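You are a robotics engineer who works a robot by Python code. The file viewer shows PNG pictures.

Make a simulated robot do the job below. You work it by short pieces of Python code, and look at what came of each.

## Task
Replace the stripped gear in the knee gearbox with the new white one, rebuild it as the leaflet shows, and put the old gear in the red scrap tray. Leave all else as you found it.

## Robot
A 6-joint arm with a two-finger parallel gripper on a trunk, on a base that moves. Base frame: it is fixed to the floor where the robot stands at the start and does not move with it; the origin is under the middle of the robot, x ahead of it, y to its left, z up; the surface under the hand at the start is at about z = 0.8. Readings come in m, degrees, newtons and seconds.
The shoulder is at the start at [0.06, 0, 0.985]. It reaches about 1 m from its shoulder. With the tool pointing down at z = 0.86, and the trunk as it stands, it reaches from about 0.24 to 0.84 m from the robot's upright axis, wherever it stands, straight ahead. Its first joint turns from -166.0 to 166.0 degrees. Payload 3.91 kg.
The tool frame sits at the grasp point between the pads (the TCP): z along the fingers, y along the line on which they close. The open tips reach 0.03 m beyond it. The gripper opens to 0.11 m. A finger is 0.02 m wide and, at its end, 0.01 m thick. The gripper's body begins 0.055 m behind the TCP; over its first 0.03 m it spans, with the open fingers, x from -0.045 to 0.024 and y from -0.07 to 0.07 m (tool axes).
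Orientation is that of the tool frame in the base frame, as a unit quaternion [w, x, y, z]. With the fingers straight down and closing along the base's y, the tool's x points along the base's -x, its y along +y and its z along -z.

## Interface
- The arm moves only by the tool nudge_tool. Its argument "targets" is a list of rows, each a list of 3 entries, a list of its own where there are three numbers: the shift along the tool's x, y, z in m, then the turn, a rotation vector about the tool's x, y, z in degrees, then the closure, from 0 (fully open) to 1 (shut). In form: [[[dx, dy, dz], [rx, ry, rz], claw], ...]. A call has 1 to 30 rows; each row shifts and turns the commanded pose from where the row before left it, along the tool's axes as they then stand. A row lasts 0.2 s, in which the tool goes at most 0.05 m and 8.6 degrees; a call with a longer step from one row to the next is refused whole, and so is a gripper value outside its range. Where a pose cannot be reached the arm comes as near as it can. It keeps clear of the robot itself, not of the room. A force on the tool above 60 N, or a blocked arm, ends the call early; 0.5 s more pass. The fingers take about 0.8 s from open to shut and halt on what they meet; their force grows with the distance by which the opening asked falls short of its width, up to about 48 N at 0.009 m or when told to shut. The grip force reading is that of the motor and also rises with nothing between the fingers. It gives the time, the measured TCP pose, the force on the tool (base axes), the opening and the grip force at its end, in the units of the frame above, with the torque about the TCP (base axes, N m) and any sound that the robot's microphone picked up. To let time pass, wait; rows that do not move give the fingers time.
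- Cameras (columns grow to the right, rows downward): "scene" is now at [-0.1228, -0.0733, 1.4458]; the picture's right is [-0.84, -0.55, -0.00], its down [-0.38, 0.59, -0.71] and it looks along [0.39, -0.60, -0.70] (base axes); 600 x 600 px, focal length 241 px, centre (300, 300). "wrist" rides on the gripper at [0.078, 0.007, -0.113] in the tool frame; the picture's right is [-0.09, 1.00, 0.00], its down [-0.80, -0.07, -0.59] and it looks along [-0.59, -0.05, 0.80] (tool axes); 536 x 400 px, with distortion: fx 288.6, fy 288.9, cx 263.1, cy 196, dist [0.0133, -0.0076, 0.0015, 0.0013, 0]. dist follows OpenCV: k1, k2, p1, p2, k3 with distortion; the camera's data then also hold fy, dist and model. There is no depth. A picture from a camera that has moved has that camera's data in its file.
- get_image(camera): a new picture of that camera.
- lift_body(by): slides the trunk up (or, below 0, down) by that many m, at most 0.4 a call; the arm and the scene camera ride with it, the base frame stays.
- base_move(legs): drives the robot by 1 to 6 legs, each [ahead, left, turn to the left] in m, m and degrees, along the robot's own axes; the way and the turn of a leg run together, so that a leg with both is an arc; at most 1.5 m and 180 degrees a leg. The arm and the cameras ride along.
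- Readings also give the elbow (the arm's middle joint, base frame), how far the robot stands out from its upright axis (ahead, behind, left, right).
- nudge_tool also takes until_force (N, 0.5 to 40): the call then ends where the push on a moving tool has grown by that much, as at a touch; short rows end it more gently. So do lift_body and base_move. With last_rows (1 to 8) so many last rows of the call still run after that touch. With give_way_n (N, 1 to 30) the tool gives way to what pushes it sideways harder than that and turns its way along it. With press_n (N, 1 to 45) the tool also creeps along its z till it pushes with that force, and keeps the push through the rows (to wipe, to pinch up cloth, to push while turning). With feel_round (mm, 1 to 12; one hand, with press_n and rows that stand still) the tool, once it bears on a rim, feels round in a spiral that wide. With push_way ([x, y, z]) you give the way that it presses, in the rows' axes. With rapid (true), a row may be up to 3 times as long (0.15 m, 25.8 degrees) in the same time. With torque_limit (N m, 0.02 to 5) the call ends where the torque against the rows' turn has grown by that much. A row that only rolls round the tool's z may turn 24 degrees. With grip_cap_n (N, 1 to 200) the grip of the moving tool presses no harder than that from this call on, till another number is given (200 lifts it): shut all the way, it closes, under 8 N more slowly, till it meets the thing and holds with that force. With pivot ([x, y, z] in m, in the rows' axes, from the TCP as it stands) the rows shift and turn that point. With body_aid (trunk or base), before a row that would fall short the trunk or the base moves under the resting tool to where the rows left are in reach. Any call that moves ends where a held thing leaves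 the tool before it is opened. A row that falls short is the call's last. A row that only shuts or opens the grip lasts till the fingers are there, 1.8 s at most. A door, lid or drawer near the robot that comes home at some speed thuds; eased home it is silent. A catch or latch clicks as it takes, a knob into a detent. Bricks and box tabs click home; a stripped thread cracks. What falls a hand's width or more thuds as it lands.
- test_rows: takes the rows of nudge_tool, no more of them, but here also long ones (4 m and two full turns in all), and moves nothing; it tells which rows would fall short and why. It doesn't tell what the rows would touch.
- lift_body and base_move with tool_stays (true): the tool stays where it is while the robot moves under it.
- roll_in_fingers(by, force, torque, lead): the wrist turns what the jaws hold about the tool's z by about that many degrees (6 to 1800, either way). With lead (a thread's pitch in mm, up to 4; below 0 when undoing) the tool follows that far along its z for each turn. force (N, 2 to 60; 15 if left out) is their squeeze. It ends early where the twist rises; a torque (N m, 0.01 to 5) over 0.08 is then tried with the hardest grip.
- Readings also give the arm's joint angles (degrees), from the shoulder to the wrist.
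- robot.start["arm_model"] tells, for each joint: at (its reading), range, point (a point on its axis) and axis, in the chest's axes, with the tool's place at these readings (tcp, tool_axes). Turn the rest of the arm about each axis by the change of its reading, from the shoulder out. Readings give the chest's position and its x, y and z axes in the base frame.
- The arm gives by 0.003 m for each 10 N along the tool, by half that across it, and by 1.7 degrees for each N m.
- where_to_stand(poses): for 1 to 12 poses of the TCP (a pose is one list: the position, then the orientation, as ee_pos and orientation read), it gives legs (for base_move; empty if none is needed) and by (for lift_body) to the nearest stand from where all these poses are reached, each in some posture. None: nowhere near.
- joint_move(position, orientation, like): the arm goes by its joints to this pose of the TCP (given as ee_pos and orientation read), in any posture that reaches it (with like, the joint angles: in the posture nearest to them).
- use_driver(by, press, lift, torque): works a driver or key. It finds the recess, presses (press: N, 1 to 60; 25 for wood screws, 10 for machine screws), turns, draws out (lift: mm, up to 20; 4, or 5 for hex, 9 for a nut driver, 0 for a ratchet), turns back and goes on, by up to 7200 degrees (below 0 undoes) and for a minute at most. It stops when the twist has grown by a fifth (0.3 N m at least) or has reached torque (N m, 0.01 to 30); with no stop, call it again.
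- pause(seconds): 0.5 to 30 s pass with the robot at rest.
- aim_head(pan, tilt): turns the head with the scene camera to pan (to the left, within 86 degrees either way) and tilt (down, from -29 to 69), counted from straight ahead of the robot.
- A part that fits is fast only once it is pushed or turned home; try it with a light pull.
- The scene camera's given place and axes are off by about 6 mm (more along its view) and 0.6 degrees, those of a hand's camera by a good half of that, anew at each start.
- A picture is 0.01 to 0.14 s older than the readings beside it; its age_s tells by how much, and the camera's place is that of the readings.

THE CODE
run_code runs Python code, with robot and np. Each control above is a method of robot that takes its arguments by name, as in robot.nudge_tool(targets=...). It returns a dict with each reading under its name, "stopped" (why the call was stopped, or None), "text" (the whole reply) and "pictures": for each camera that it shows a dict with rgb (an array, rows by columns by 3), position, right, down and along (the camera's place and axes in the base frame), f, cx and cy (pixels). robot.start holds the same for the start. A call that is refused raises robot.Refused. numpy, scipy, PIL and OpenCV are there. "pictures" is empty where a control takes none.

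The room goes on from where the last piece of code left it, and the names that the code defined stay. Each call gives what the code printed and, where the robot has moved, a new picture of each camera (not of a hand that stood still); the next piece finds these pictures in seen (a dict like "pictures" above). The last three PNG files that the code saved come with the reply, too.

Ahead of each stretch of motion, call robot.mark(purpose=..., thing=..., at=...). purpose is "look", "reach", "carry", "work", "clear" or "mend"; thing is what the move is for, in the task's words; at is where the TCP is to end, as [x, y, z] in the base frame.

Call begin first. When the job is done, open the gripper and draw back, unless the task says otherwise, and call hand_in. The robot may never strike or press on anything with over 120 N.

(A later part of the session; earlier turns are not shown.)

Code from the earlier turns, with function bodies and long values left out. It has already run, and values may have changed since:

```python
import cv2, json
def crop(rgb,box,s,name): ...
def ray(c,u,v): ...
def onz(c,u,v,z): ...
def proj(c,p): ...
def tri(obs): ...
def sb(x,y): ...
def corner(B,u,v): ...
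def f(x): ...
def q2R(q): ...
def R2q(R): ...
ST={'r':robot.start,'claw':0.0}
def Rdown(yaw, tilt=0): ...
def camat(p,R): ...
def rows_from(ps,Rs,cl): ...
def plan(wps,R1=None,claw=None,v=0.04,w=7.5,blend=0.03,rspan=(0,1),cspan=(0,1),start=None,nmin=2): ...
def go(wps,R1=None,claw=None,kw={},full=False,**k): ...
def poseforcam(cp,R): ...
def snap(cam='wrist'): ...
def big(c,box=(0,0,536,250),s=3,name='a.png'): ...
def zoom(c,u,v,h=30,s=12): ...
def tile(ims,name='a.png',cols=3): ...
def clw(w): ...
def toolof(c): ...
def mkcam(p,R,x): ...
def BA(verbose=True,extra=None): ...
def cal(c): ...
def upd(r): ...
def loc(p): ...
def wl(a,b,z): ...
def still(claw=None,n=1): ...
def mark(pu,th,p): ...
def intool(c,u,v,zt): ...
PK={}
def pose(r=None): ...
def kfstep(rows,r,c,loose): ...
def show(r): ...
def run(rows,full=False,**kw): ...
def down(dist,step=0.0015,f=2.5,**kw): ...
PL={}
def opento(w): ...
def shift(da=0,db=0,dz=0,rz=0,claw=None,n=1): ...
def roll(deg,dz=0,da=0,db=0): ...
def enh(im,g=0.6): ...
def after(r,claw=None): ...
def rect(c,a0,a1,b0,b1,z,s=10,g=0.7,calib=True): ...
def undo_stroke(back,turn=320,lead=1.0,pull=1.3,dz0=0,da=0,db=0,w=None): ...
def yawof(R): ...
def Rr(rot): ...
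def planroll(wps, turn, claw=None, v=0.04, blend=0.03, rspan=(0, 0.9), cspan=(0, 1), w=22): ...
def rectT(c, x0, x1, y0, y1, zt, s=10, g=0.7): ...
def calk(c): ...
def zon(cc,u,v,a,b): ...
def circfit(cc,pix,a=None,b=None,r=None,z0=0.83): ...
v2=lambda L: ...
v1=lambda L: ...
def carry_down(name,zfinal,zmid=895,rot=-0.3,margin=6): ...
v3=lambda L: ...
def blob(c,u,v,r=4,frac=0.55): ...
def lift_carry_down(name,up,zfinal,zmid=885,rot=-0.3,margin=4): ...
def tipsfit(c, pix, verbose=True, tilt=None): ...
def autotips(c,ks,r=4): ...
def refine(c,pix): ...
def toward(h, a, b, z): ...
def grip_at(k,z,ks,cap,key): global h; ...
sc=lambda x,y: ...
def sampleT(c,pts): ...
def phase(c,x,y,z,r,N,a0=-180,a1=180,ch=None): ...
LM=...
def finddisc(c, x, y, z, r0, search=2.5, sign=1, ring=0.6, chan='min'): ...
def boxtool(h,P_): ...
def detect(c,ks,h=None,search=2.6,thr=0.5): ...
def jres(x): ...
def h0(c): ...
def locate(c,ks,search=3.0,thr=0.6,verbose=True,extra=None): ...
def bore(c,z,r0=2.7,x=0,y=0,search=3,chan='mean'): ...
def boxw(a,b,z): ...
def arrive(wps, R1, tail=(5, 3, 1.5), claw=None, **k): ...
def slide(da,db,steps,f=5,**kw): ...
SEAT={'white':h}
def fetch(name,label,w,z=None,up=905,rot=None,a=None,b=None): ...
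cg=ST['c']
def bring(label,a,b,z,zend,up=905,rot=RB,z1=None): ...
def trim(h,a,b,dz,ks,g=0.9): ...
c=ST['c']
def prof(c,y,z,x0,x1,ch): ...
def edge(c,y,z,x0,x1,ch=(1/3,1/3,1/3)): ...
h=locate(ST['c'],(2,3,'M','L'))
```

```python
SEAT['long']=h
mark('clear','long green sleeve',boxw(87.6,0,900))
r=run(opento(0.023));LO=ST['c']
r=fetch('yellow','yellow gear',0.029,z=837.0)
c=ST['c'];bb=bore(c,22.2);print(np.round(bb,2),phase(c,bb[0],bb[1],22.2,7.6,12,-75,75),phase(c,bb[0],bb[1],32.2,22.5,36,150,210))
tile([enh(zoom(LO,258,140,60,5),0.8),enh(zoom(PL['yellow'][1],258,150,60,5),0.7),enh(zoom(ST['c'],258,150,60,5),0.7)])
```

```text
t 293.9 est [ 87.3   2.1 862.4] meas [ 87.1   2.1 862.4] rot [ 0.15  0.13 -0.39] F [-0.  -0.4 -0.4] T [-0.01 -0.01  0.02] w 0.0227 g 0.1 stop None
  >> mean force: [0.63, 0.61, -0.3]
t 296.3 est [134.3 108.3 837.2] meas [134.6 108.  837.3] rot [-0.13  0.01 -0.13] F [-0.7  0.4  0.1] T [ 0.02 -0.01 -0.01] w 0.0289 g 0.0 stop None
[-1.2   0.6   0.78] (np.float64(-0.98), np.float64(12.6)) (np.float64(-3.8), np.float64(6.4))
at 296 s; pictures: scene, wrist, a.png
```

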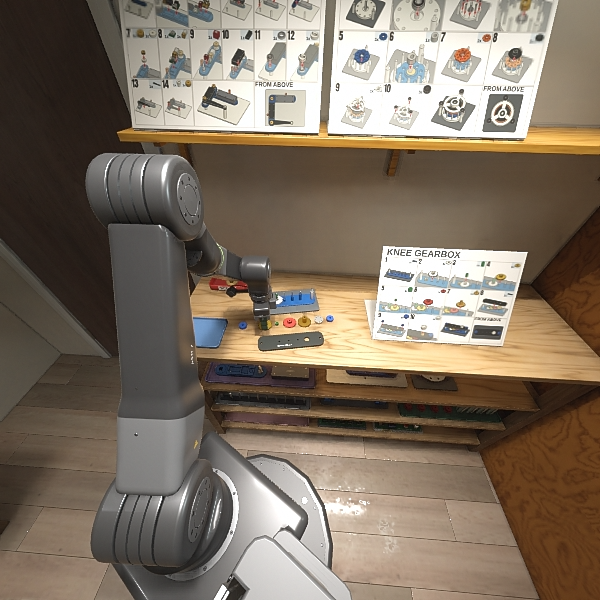

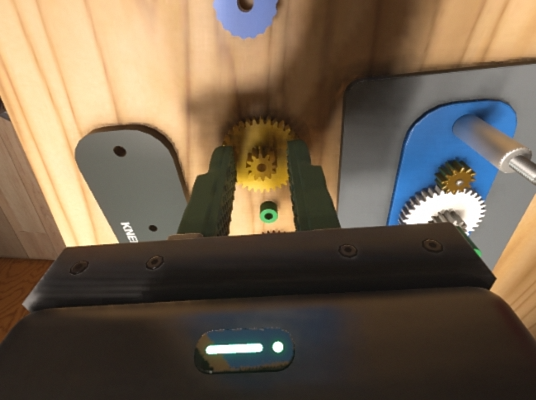

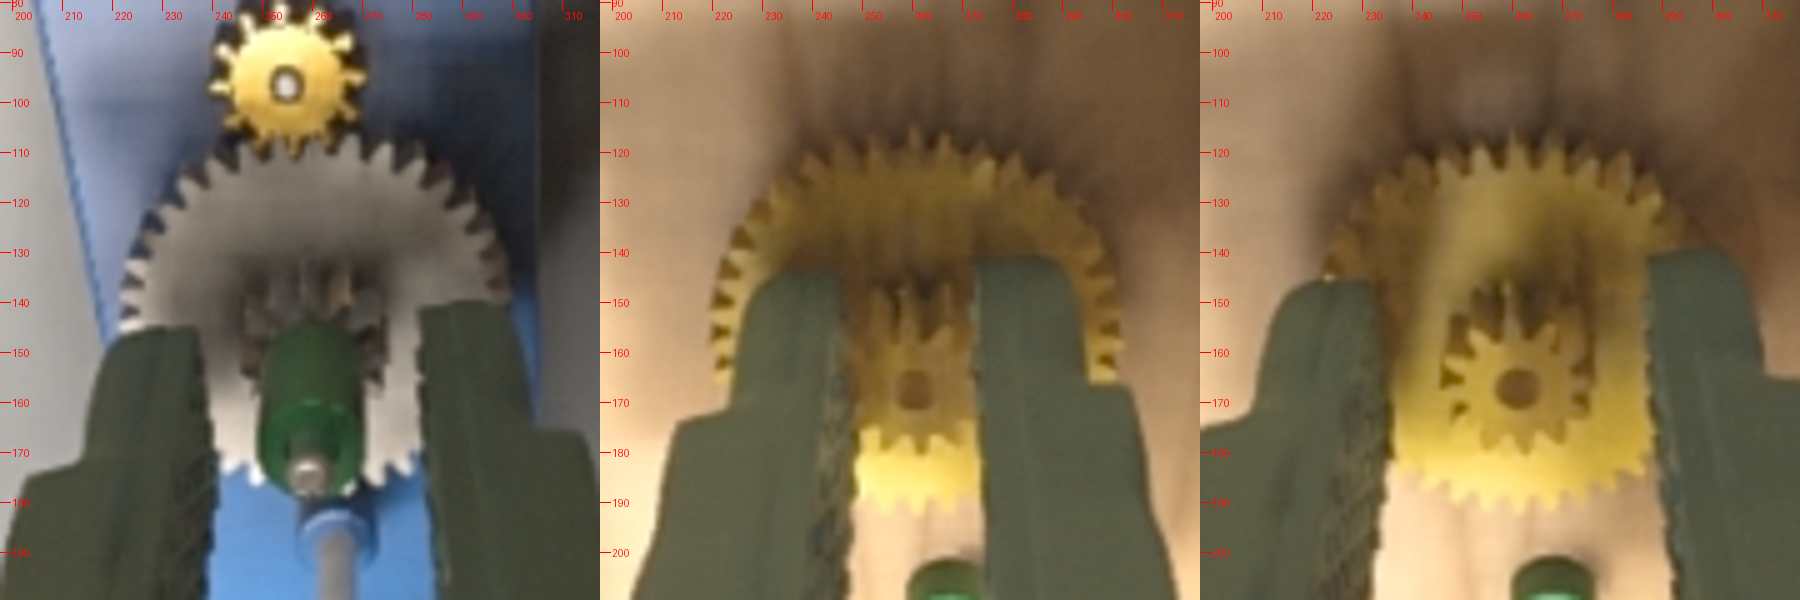

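```python
r=run(still(1.0),grip_cap_n=24);cg=ST['c']
r=bring('yellow gear',59.7,-0.2,894,860.5,up=910)
c=ST['c'];h=locate(c,(1,4,'M'))
print('bore now',np.round(bore(c,22.2),2),'first pick',np.round(bore(PK['yellow_up'][1],21.5),2))
print('wheel',phase(c,-1.1,-0.1,32.2,22.5,36,160,200),phase(c,-1.1,-0.1,32.2,22.5,36,-30,30),'first',phase(PK['yellow_up'][1],-0.9,-0.1,31.5,22.5,36,160,200),phase(PK['yellow_up'][1],-0.9,-0.1,31.5,22.5,36,-30,30))
t=boxtool(h,[88.6,0,829.4]);print('white pinion',phase(c,t[0],t[1],t[2],7.6,12,-75,75))
tile([enh(zoom(x,258,135,70,5),0.7) for x in (PK['yellow_up'][1],c)])
```

```text
t 297.5 est [133.9 108.4 837.3] meas [133.2 108.6 837.5] rot [-0.1   0.03 -0.18] F [0.5 0.4 1.8] T [-0.04 -0.02  0.03] w 0.0133 g 23.2 stop None
  >> mean force: [0.35, -0.06, 0.66]
t 299.8 est [ 59.2   1.6 893.4] meas [ 59.    1.7 893.9] rot [ 0.01  0.04 -0.23] F [ 0.3 -0.6 -1. ] T [0.02 0.02 0.01] w 0.0133 g 23.2 stop None
box [ 59.57  -0.45 894.46   0.14] +- [0.11 0.09 0.25] prior [ 59.6  -0.1 894.4] {1: 0.83, 4: 0.76, 'M': 0.82} res 0.12
bore now [-0.3  -0.1   0.63] first pick [-0.8  -0.1   0.64]
wheel (np.float64(-3.98), np.float64(10.1)) (np.float64(-4.49), np.float64(10.0)) first (np.float64(4.91), np.float64(32.8)) (np.float64(4.93), np.float64(10.3))
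white pinion (np.float64(2.35), np.float64(30.6))
at 300 s; pictures: scene, wrist, a.png
```

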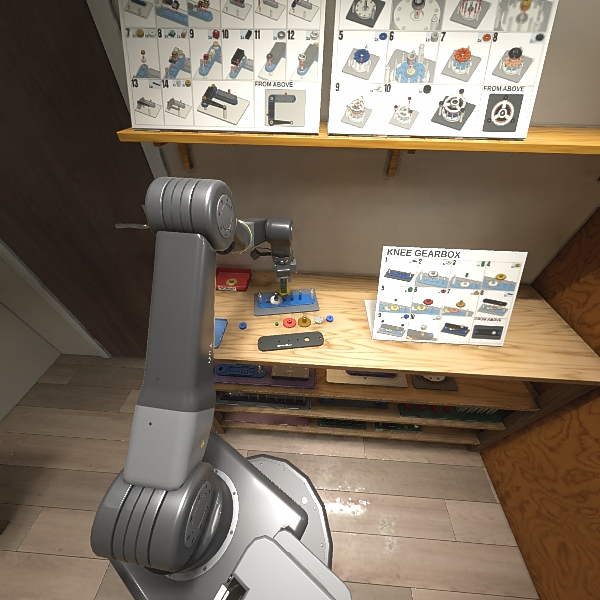

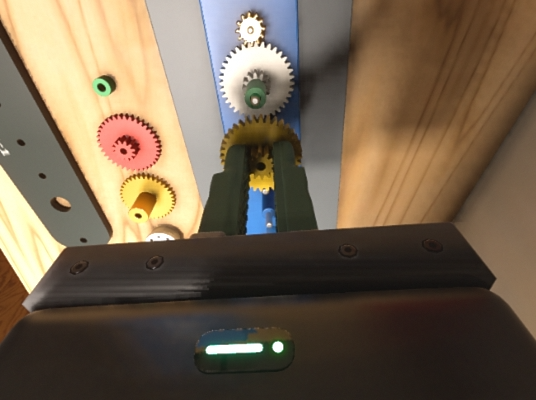

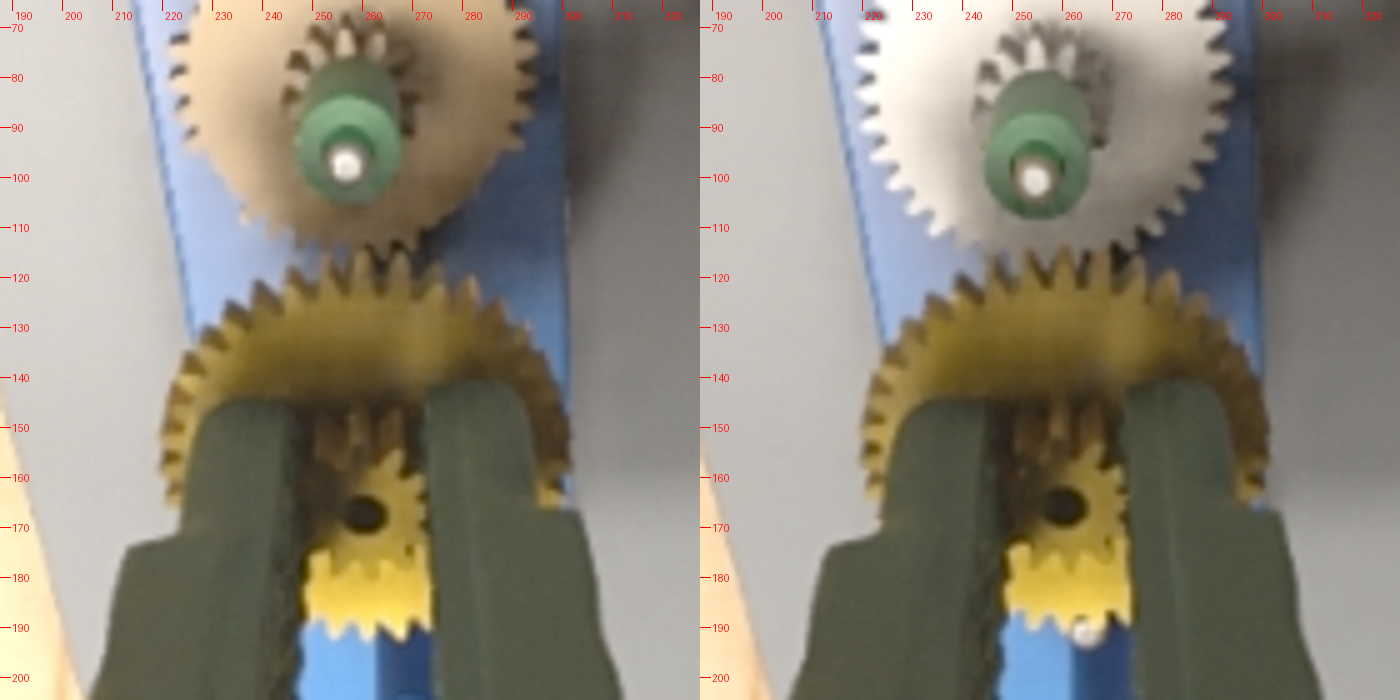

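```python
def insert(h,a,b,zb,zseat,ks,rz=0,f=4,press=6):
    # zb: TCP height (box) at which the part meets the tip; zseat: at which it is seated
    run(shift(0.9*(a-h[0]),0.9*(b-h[1]),zb+1.3-h[2],rz=rz,n=2)+still(n=1));h=locate(ST['c'],ks)
    mid=h[2]-6-(zseat+7.5);n=max(0,int(np.ceil(mid/4)))
    steps=[0.3,0.7,1,1,1,2]+([mid/n]*n if n else [])+[1.5]*8
    r=slide(0.9*(a-h[0]),0.9*(b-h[1]),steps,f=f);h=locate(ST['c'],ks)
    if r['stopped'] and h[2]>zb-2.5:
        print('on the tip: feel round');r=run(still(n=3),press_n=press,feel_round=2);h=locate(ST['c'],ks)
    return h
mark('work','yellow gear',boxw(59.0,-0.2,860.8))
h=insert(h,59.0,-0.2,852.4+38.3,860.7,(1,3,4,'M'),rz=-0.9)
tile([enh(zoom(x,258,145,70,5),0.7) for x in (PK['yellow'][1],ST['c'])])
```

```text
t 300.5 est [ 58.6   1.6 890.7] meas [ 58.5   1.3 890.3] rot [ 0.03  0.   -1.12] F [-0.3 -0.4 -0.6] T [ 0.01  0.01 -0.02] w 0.0133 g 23.4 stop None
box [ 58.9   -0.32 891.29  -0.71] +- [0.1  0.07 0.21] prior [ 59.   -0.1 891.7] {1: 0.85, 3: 0.78, 4: 0.79, 'M': 0.86} res 0.16
t 304.8 est [ 59.    1.9 860.1] meas [ 59.5   2.1 860.1] rot [ 0.06 -0.01 -1.11] F [-0.4  0.   0.2] T [-0.02 -0.04  0.  ] w 0.0133 g 23.1 stop stopped in row 19: the force on the tool changed by as much as was asked; the commanded pose now lies on the row's line, as far along as the tool got
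  >> stopped in row 19: the force on the tool changed by as much as was asked; the commanded pose now lies on the row's line, as far along as the tool got
box [ 59.3   -0.29 860.85  -0.78] +- [0.09 0.07 0.21] prior [ 59.3   0.2 861.1] {1: 0.79, 3: 0.72, 'M': 0.84} res 0.09
at 305 s; pictures: scene, wrist, a.png
```

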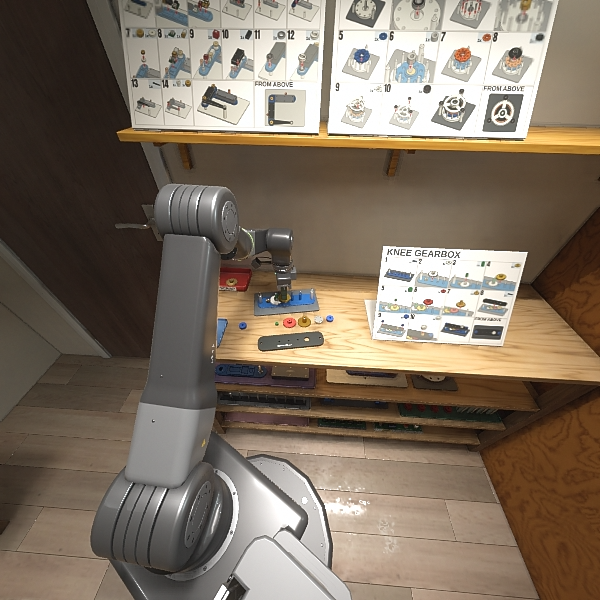

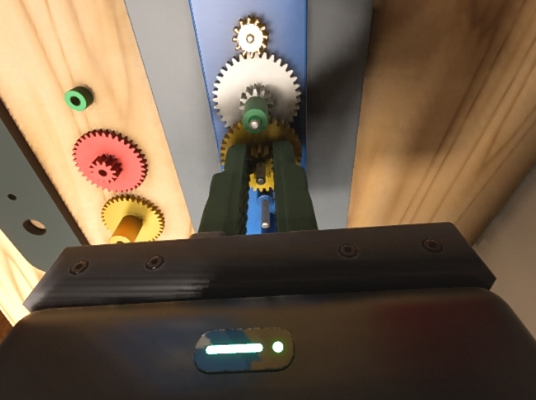

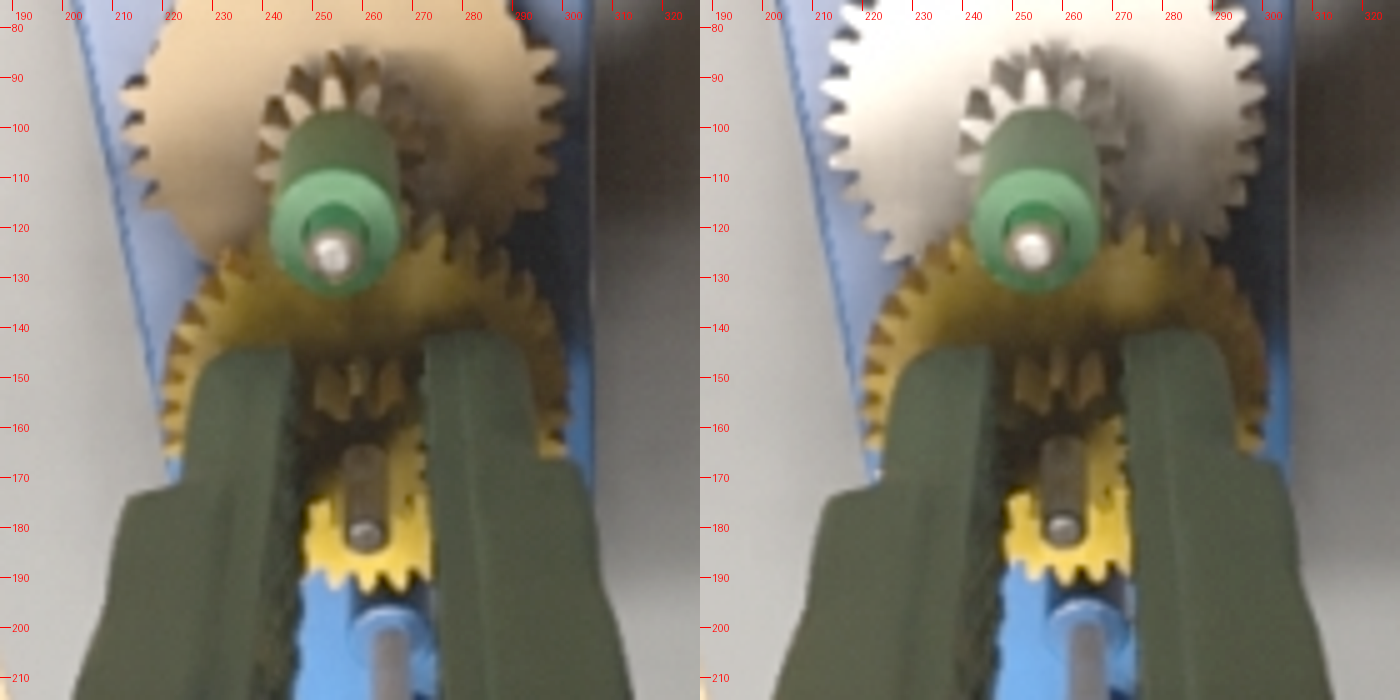

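```python
SEAT['yellow']=h
mark('clear','yellow gear',boxw(59,0,900))
r=run(opento(0.026));YO=ST['c']
r=fetch('short','short green sleeve',0.026,z=831.6)
c=ST['c'];print(np.round(bore(c,23.2,r0=2.9),2))
tile([enh(zoom(YO,258,140,60,5),0.8),enh(zoom(PL['short'][1],258,150,60,5),0.7),enh(zoom(ST['c'],258,150,60,5),0.7)])
```

```text
t 305.8 est [ 58.9   1.6 860.3] meas [ 58.7   0.9 860.5] rot [ 0.08 -0.03 -1.1 ] F [-0.5  1.1  0.6] T [-0.01  0.02  0.01] w 0.0263 g 0.0 stop None
  >> mean force: [-0.26, 0.06, 0.08]
t 308.1 est [ 91.5 108.4 831.5] meas [ 90.6 109.2 831.4] rot [ 0.02 -0.03 -0.36] F [-1.2  0.2  0.2] T [ 0.02 -0.04 -0.02] w 0.0263 g 0.0 stop None
[1.8  2.1  0.63]
at 308 s; pictures: scene, wrist, a.png
```

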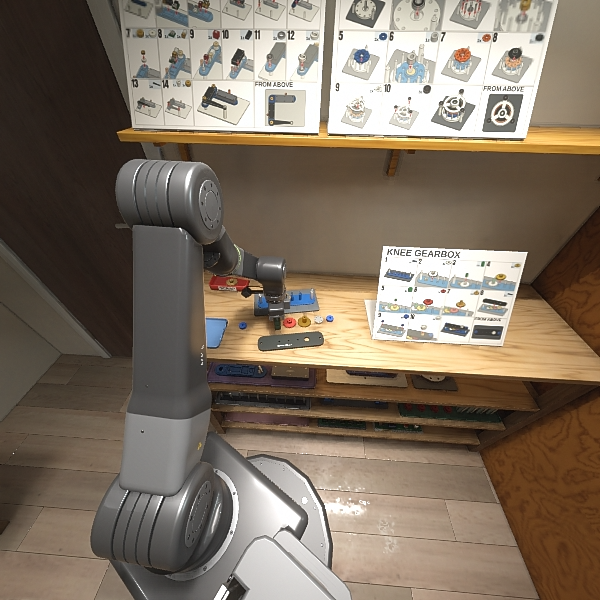

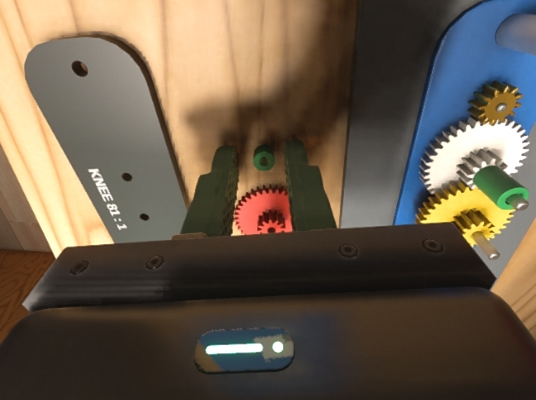

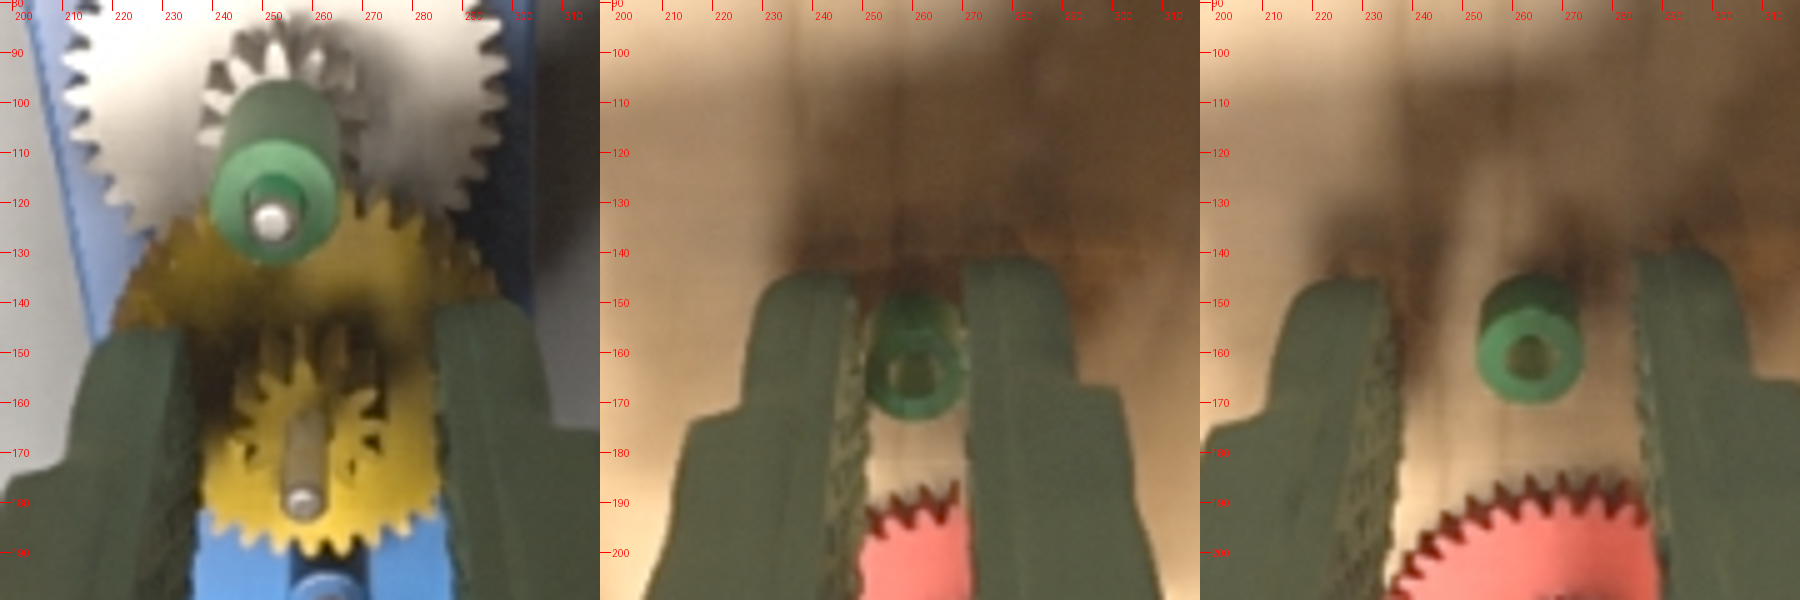

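```python
r=run(shift(1.4,-1.6,0)+still(1.0),grip_cap_n=22);cg=ST['c']
bb=bore(cg,23.2,r0=2.9);print('bore',np.round(bb,2))
hs=locate(PK['short'][1],(1,3,'M'));print('first pick: shaft in tool',boxtool(hs,[58.6,0,847.9]),'bore',np.round(bore(PK['short_up'][1],23.2,r0=2.9),2))
r=bring('short green sleeve',58.6-bb[0],-0.2,888.5,871,up=905)
c=ST['c'];h=locate(c,(1,3,4,'M'))
print('bore now',np.round(bore(c,23.2,r0=2.9),2))
for cc_ in (PK['short_up'][1],c): print('bottom near edge',edge(cc_,0,32.6,3,9,(1,0,0)),'top far',edge(cc_,0,23.2,-8.5,-3.5,(0,0,1)))
tile([enh(zoom(x,258,150,45,6),0.6) for x in (PK['short_up'][1],cg,c)])
```

```text
t 309.5 est [ 92.3 106.9 831.4] meas [ 91.  106.9 831.2] rot [-0.01 -0.05 -0.39] F [ 0.4 -0.5  3.5] T [-0.03  0.01 -0.02] w 0.0108 g 20.1 stop None
bore [-0.1   1.    0.39]
box [ 59.43  -0.12 871.26  -0.09] +- [0.1  0.07 0.23] prior [ 59.1   0.1 870.7] {1: 0.81, 3: 0.76, 'M': 0.85} res 0.18
first pick: shaft in tool [-0.8336 -0.1157 23.3582] bore [ 2.5  -0.2   0.31]
t 312.0 est [ 58.9   1.1 887.5] meas [ 59.7   0.4 887.6] rot [-0.02 -0.02 -0.3 ] F [0.1 0.4 0.1] T [ 0.    0.   -0.02] w 0.0108 g 20.4 stop None
box [ 59.44  -1.11 888.69  -0.05] +- [0.1  0.07 0.21] prior [ 59.2  -0.6 888.5] {1: 0.83, 3: 0.77, 4: 0.73, 'M': 0.82} res 0.16
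bore now [ 2.8  -0.1   0.35]
bottom near edge 5.4 top far -5.9
bottom near edge 5.9 top far -5.7
at 312 s; pictures: scene, wrist, a.png
```

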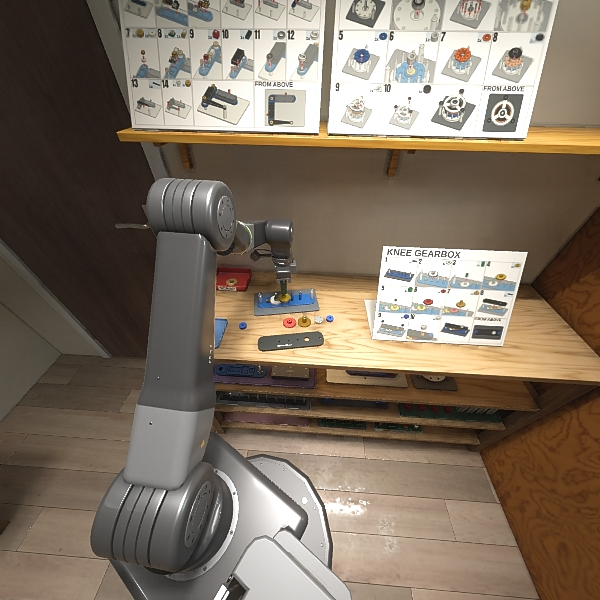

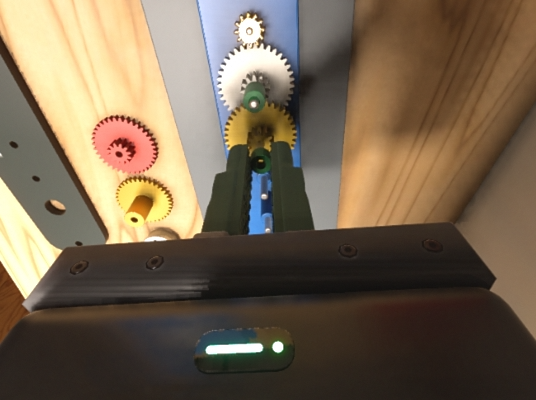

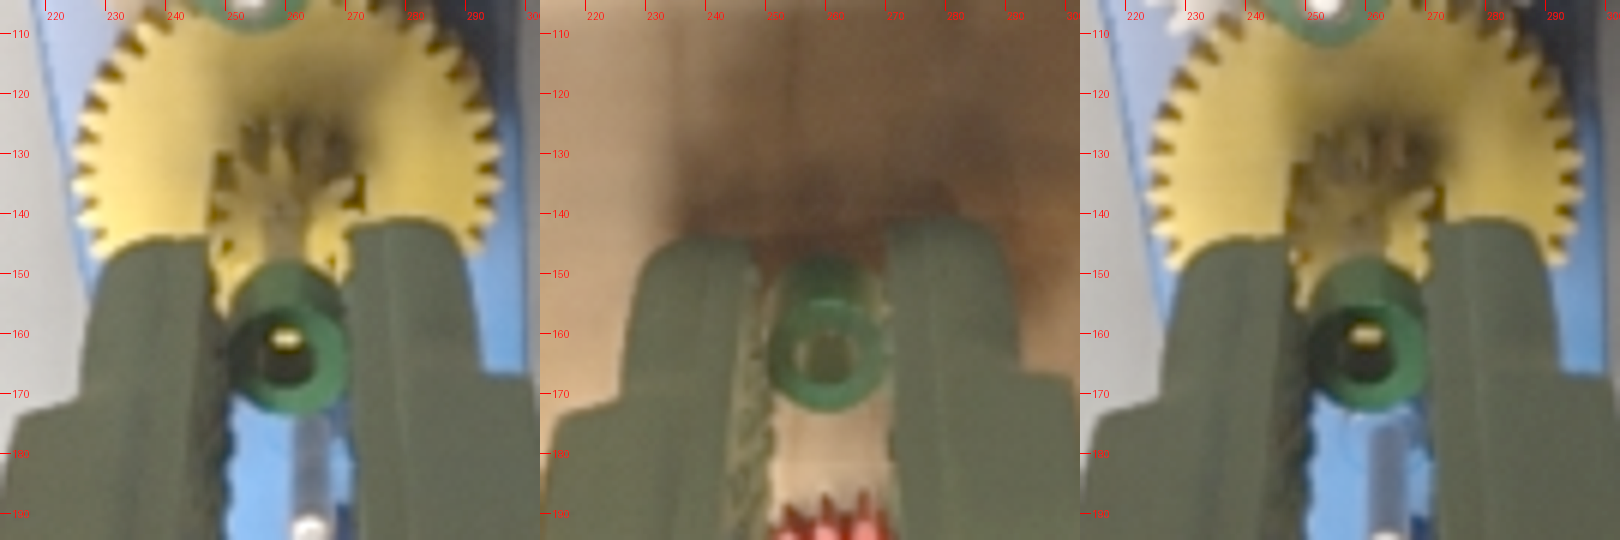

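```python
mark('work','short green sleeve',boxw(58.6,-0.2,871))
h=insert(h,58.65,-0.15,852.4+32.9,871,(1,3,4,'M'))
tile([enh(zoom(x,258,145,70,5),0.7) for x in (PK['short'][1],ST['c'])])
```

```text
t 312.9 est [ 58.2   1.8 885.3] meas [ 58.3   1.3 885. ] rot [-0.03 -0.04 -0.34] F [ 0.9 -0.1 -0.1] T [-0.01  0.02  0.01] w 0.0108 g 20.9 stop None
box [ 58.82  -0.78 886.16  -0.1 ] +- [0.1  0.07 0.2 ] prior [ 58.6   0.1 886.3] {1: 0.82, 3: 0.77, 4: 0.72, 'M': 0.84} res 0.36
t 316.4 est [ 58.1   2.1 870. ] meas [ 58.2   1.8 870. ] rot [-0.03 -0.06 -0.37] F [-0.1  1.1 -0.3] T [-0.01  0.02  0.02] w 0.0108 g 20.6 stop stopped in row 15: the force on the tool changed by as much as was asked; the commanded pose now lies on the row's line, as far along as the tool got
  >> stopped in row 15: the force on the tool changed by as much as was asked; the commanded pose now lies on the row's line, as far along as the tool got
box [ 58.64   0.02 870.7   -0.16] +- [0.1  0.07 0.23] prior [ 58.5   0.4 871. ] {1: 0.82, 3: 0.75, 'M': 0.86} res 0.06
at 316 s; pictures: scene, wrist, a.png
```

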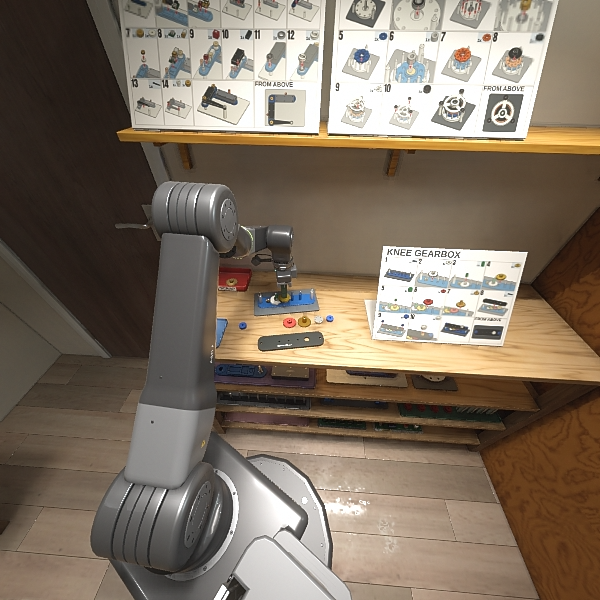

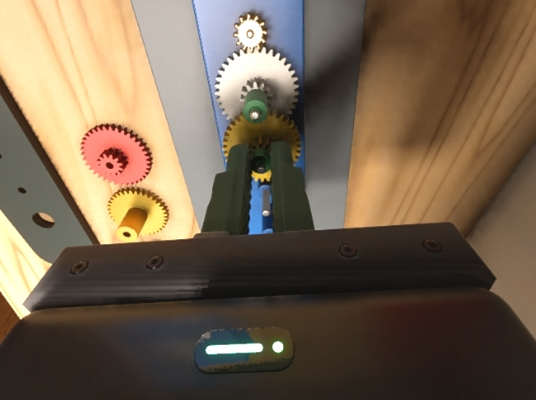

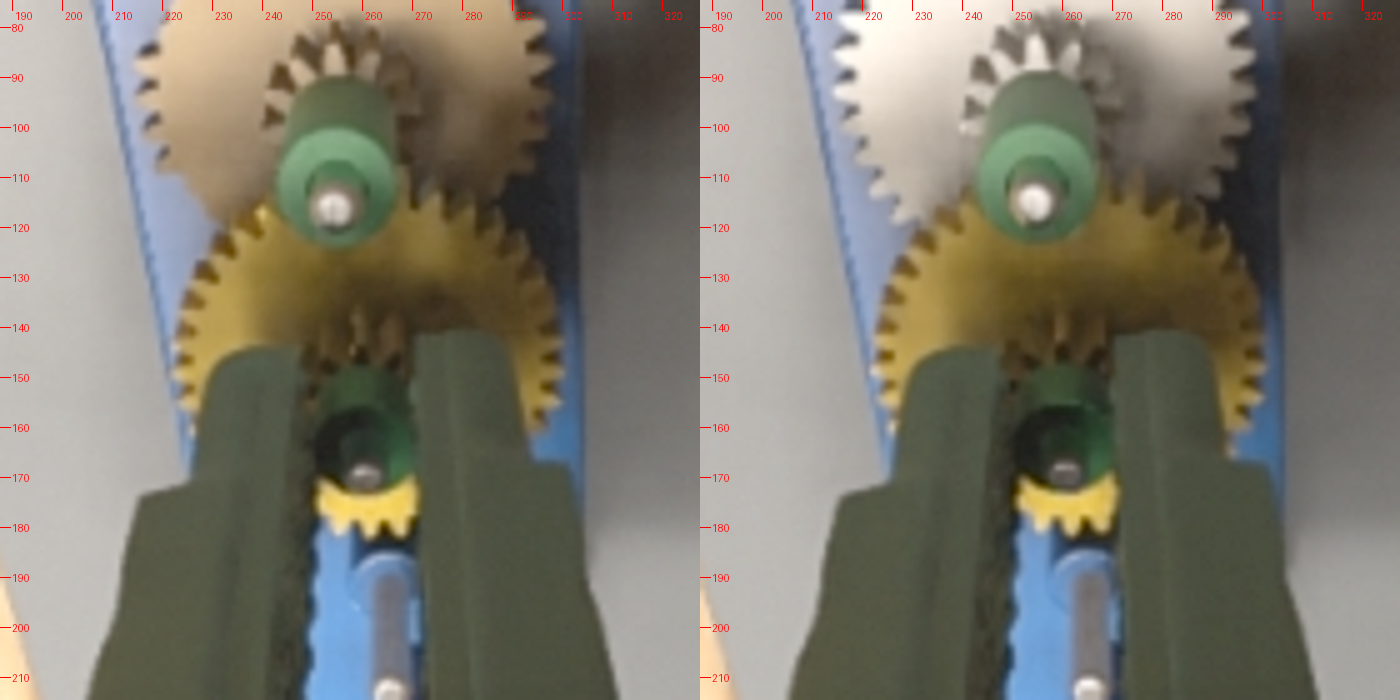

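```python
SEAT['short']=h
mark('clear','short green sleeve',boxw(58.6,0,900))
r=run(opento(0.023));SO=ST['c']
r=fetch('red','red gear',0.029,z=837.0)
c=ST['c'];bb=bore(c,22.2,chan='max');print(np.round(bb,2),phase(c,bb[0],bb[1],22.2,7.6,12,-75,75,(1,0,0)),phase(c,bb[0],bb[1],32.2,22.5,36,150,210,(0,-1,0)))
tile([enh(zoom(SO,258,140,60,5),0.8),enh(zoom(PL['red'][1],258,150,60,5),0.7),enh(zoom(ST['c'],258,150,60,5),0.7)])
```

```text
t 317.2 est [ 58.    2.2 870.4] meas [ 57.9   2.3 870.7] rot [-0.03 -0.06 -0.28] F [-0.9 -0.4 -0.3] T [0.01 0.02 0.  ] w 0.0229 g 0.1 stop None
  >> mean force: [-0.22, -0.37, 0.2]
t 319.8 est [ 49.5 108.1 837. ] meas [ 49.2 108.8 837. ] rot [-0.01  0.04 -0.3 ] F [ 0.4 -0.2  0.6] T [0.01 0.03 0.  ] w 0.0292 g 0.1 stop None
[-1.5   2.9   0.76] (np.float64(-4.18), np.float64(11.8)) (np.float64(3.79), np.float64(10.6))
at 320 s; pictures: scene, wrist, a.png
```

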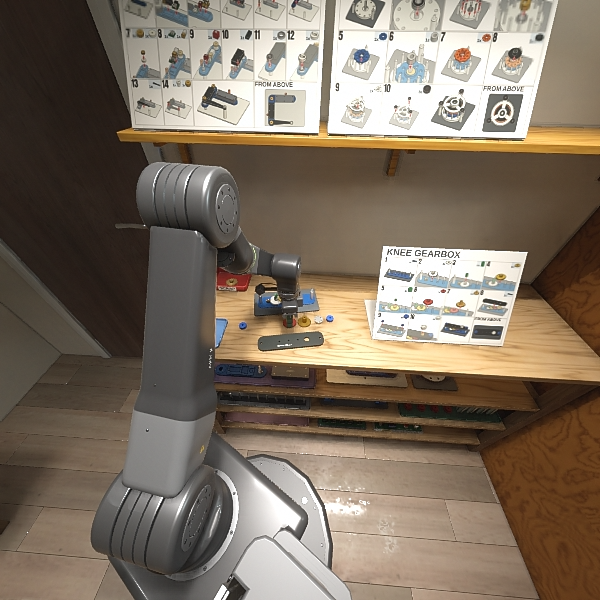

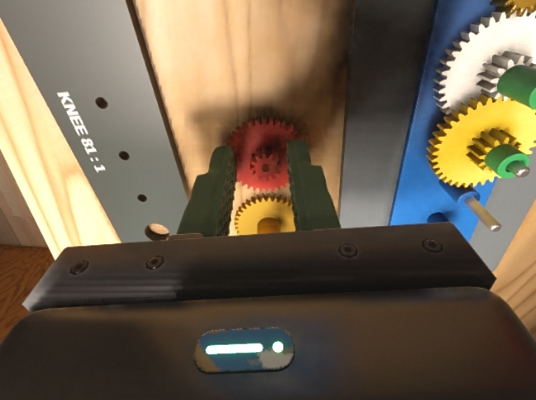

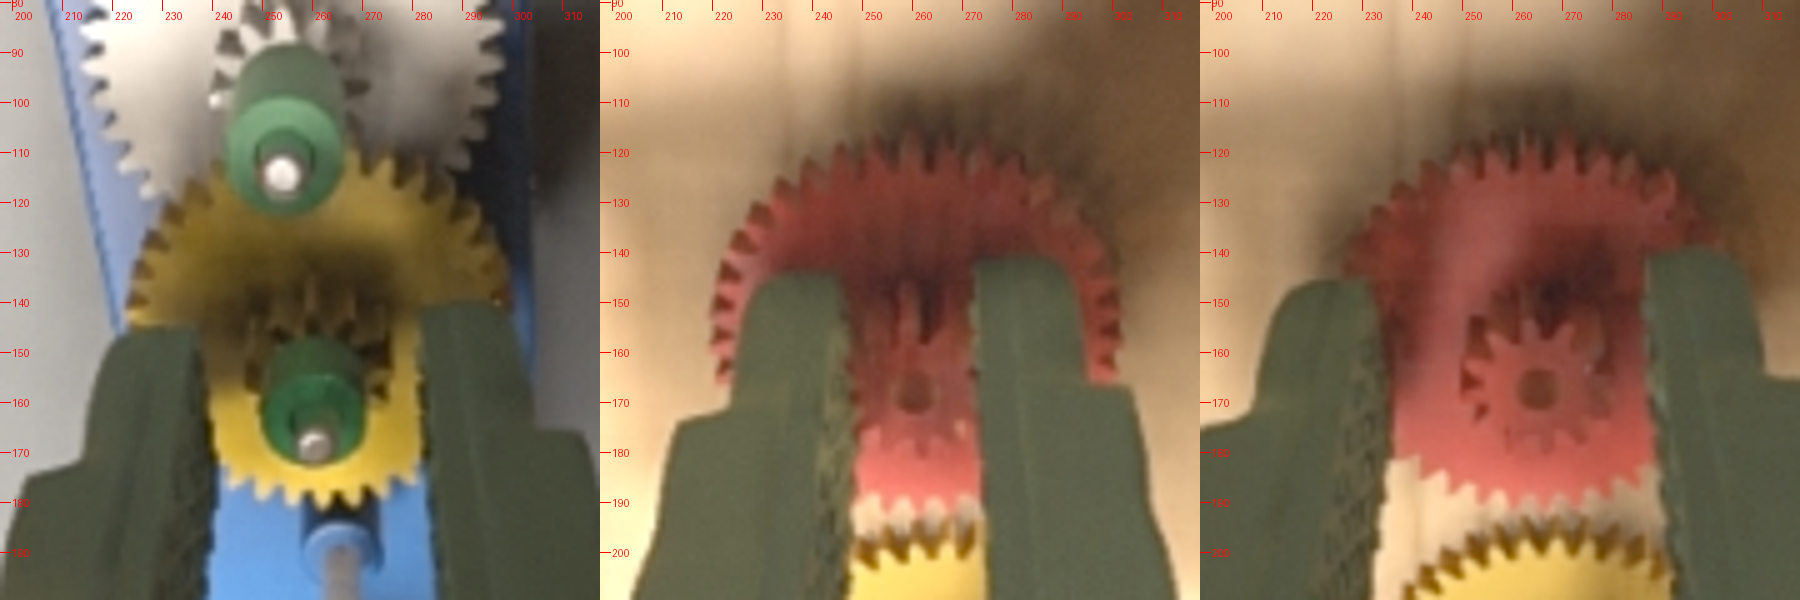

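```python
r=run(shift(-1.0,-2.5,0)+still(1.0),grip_cap_n=24);cg=ST['c']
bb=bore(cg,22.2,chan='max');print('bore',np.round(bb,2))
r=bring('red gear',28.6-bb[0],-0.2,894,869.6,up=910)
c=ST['c'];h=locate(c,(1,2,4))
bb=bore(c,22.2,chan='max');print('bore now',np.round(bb,2),'first',np.round(bore(PL['red'][1],21.4,chan='max'),2))
print('wheel',phase(c,bb[0],-0.1,32.2,22.5,36,160,200,(1,0,-1)),phase(c,bb[0],-0.1,32.2,22.5,36,-30,30,(1,-1,0)))
t=boxtool(h,[58.6,0,838.4]);print('yellow pinion',phase(c,t[0],t[1],t[2],7.6,12,-75,75))
tile([enh(zoom(c,258,135,70,5),0.7),rectT(c,-30,30,-30,30,32.2,s=12,g=0.6)])
```

```text
t 321.2 est [ 48.2 105.4 836.9] meas [ 47.7 104.9 836.8] rot [-0.05  0.08 -0.27] F [ 0.5 -0.5 -0.1] T [-0.    0.03  0.01] w 0.0136 g 23.1 stop None
bore [-1.5   0.6   0.64]
t 323.8 est [ 30.1   1.1 892.9] meas [ 30.7   0.4 892.8] rot [ 0.04 -0.06 -0.22] F [-0.8 -0.3  0.3] T [0.   0.   0.02] w 0.0136 g 23.2 stop None
box [ 30.4   -0.45 893.8    0.21] +- [0.1  0.08 0.28] prior [ 30.5  -0.6 893.9] {1: 0.88, 2: 0.84, 4: 0.75} res 0.21
bore now [-1.4  -0.1   0.44] first [-1.1   0.5   0.58]
wheel (np.float64(2.53), np.float64(27.6)) (np.float64(3.23), np.float64(6.5))
yellow pinion (np.float64(2.57), np.float64(32.8))
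at 324 s; pictures: scene, wrist, a.png
```

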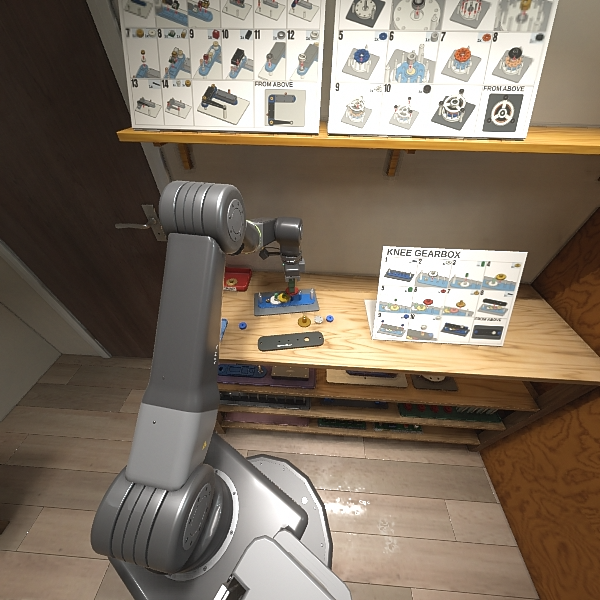

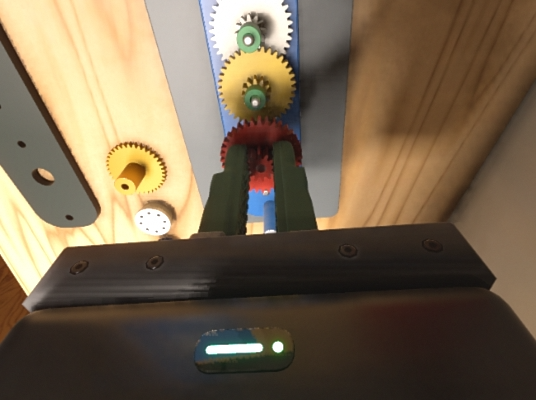

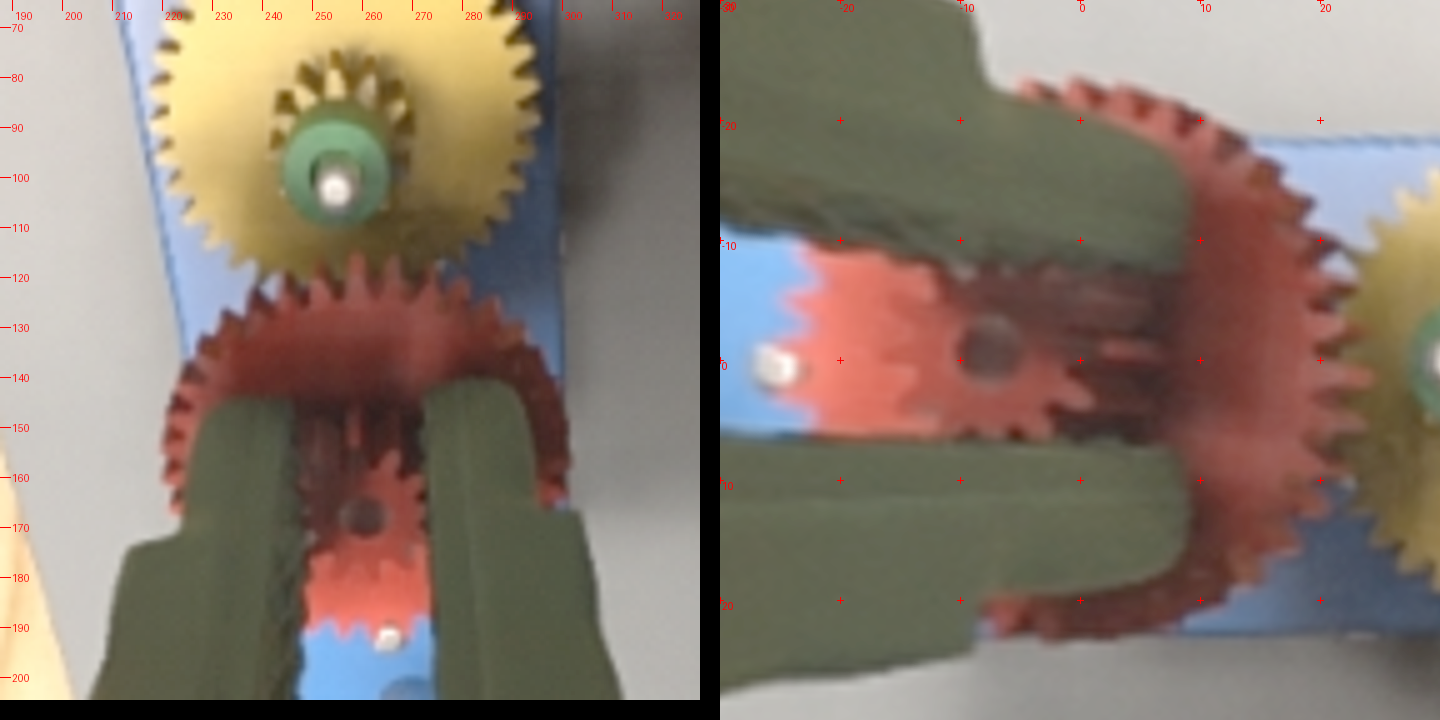

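```python
mark('work','red gear',boxw(30.1,-0.15,869.6))
h=insert(h,30.1,-0.15,852.4+38.2,869.6,(1,2,4),rz=1.6)
tile([enh(zoom(x,258,145,70,5),0.7) for x in (PK['red'][1],ST['c'])])
```

```text
t 324.7 est [ 30.2   1.4 890.9] meas [ 31.    1.5 890.6] rot [ 0.05 -0.1   1.35] F [-0.8  0.4 -0.2] T [ 0.02 -0.01 -0.02] w 0.0136 g 22.8 stop None
box [ 31.02   0.07 891.72   1.67] +- [0.1  0.08 0.28] prior [ 30.5  -0.3 891.9] {1: 0.88, 2: 0.82, 4: 0.81} res 0.43
t 328.3 est [ 29.5   1.3 869.9] meas [ 29.7   1.4 869.9] rot [ 0.05 -0.11  1.32] F [-0.  -0.6 -1.3] T [-0.04 -0.03  0.02] w 0.0136 g 22.9 stop stopped in row 15: the force on the tool changed by as much as was asked; the commanded pose now lies on the row's line, as far along as the tool got
  >> stopped in row 15: the force on the tool changed by as much as was asked; the commanded pose now lies on the row's line, as far along as the tool got
box [ 30.19  -0.12 870.95   1.73] +- [0.09 0.07 0.23] prior [ 29.8  -0.4 870.9] {1: 0.87, 2: 0.8, 4: 0.75} res 0.27
at 328 s; pictures: scene, wrist, a.png
```

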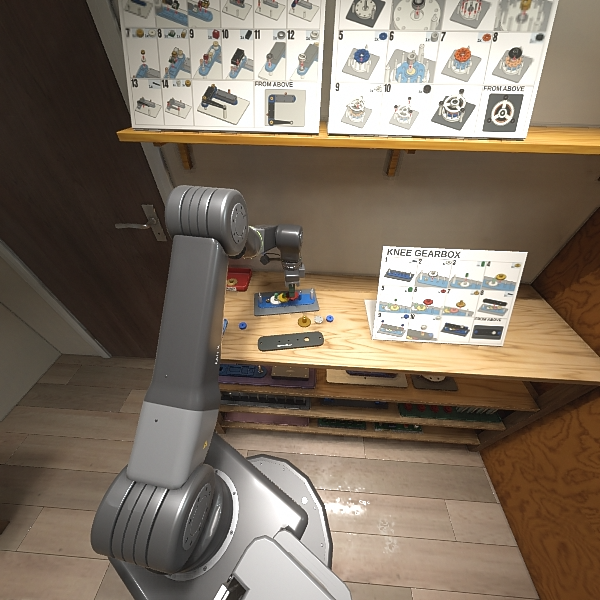

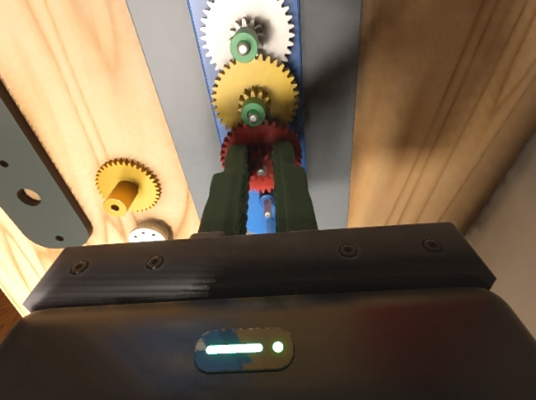

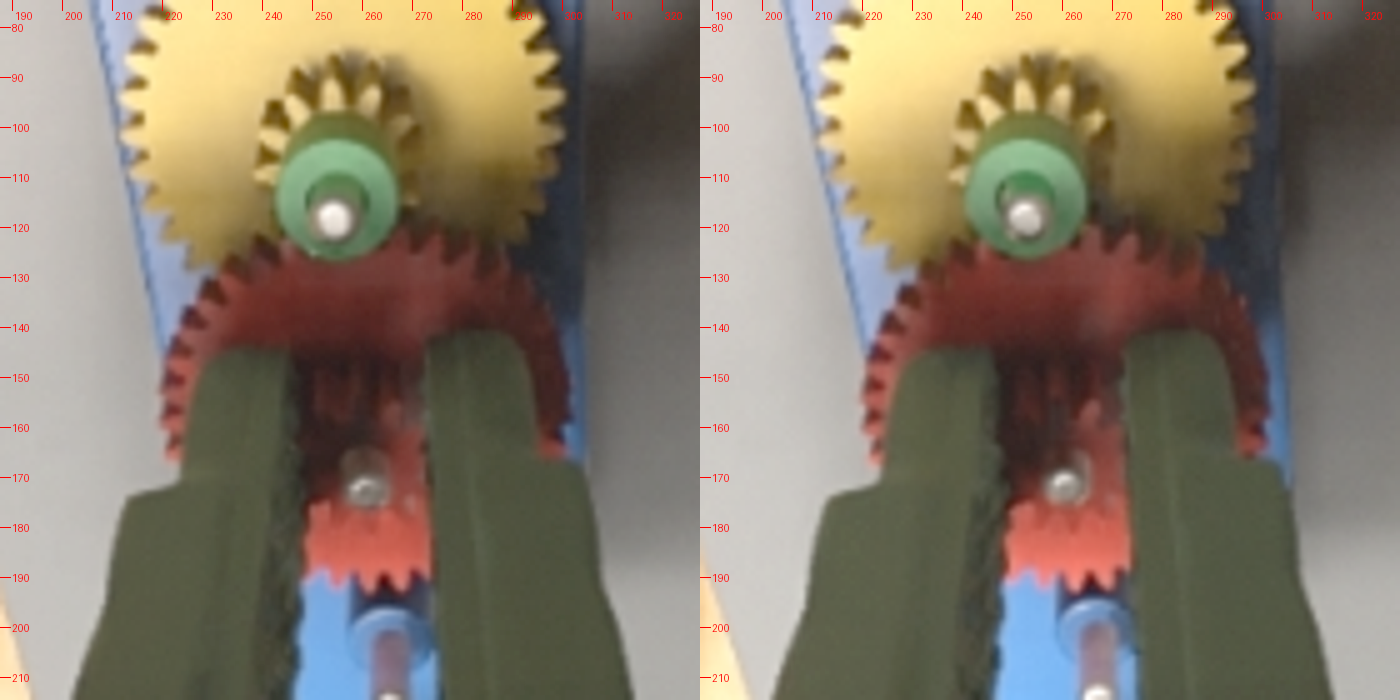

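```python
r=slide(0,0,[1]*6,f=6);h=locate(ST['c'],(1,2,4))
tile([enh(zoom(x,258,160,45,7),0.6) for x in (PK['red'][1],ST['c'])])
```

```text
t 329.9 est [ 29.9   1.2 868.7] meas [ 30.6   1.1 868.7] rot [ 0.07 -0.13  1.28] F [ 0.7 -2.4  0. ] T [-0.05 -0.04  0.03] w 0.0136 g 22.4 stop stopped in row 5: the force on the tool changed by as much as was asked; the commanded pose now lies on the row's line, as far along as the tool got
  >> stopped in row 5: the force on the tool changed by as much as was asked; the commanded pose now lies on the row's line, as far along as the tool got
box [ 30.14  -0.15 869.73   1.69] +- [0.09 0.07 0.23] prior [ 30.2  -0.5 869.6] {1: 0.88, 2: 0.84, 4: 0.71} res 0.17
at 330 s; pictures: scene, wrist, a.png
```

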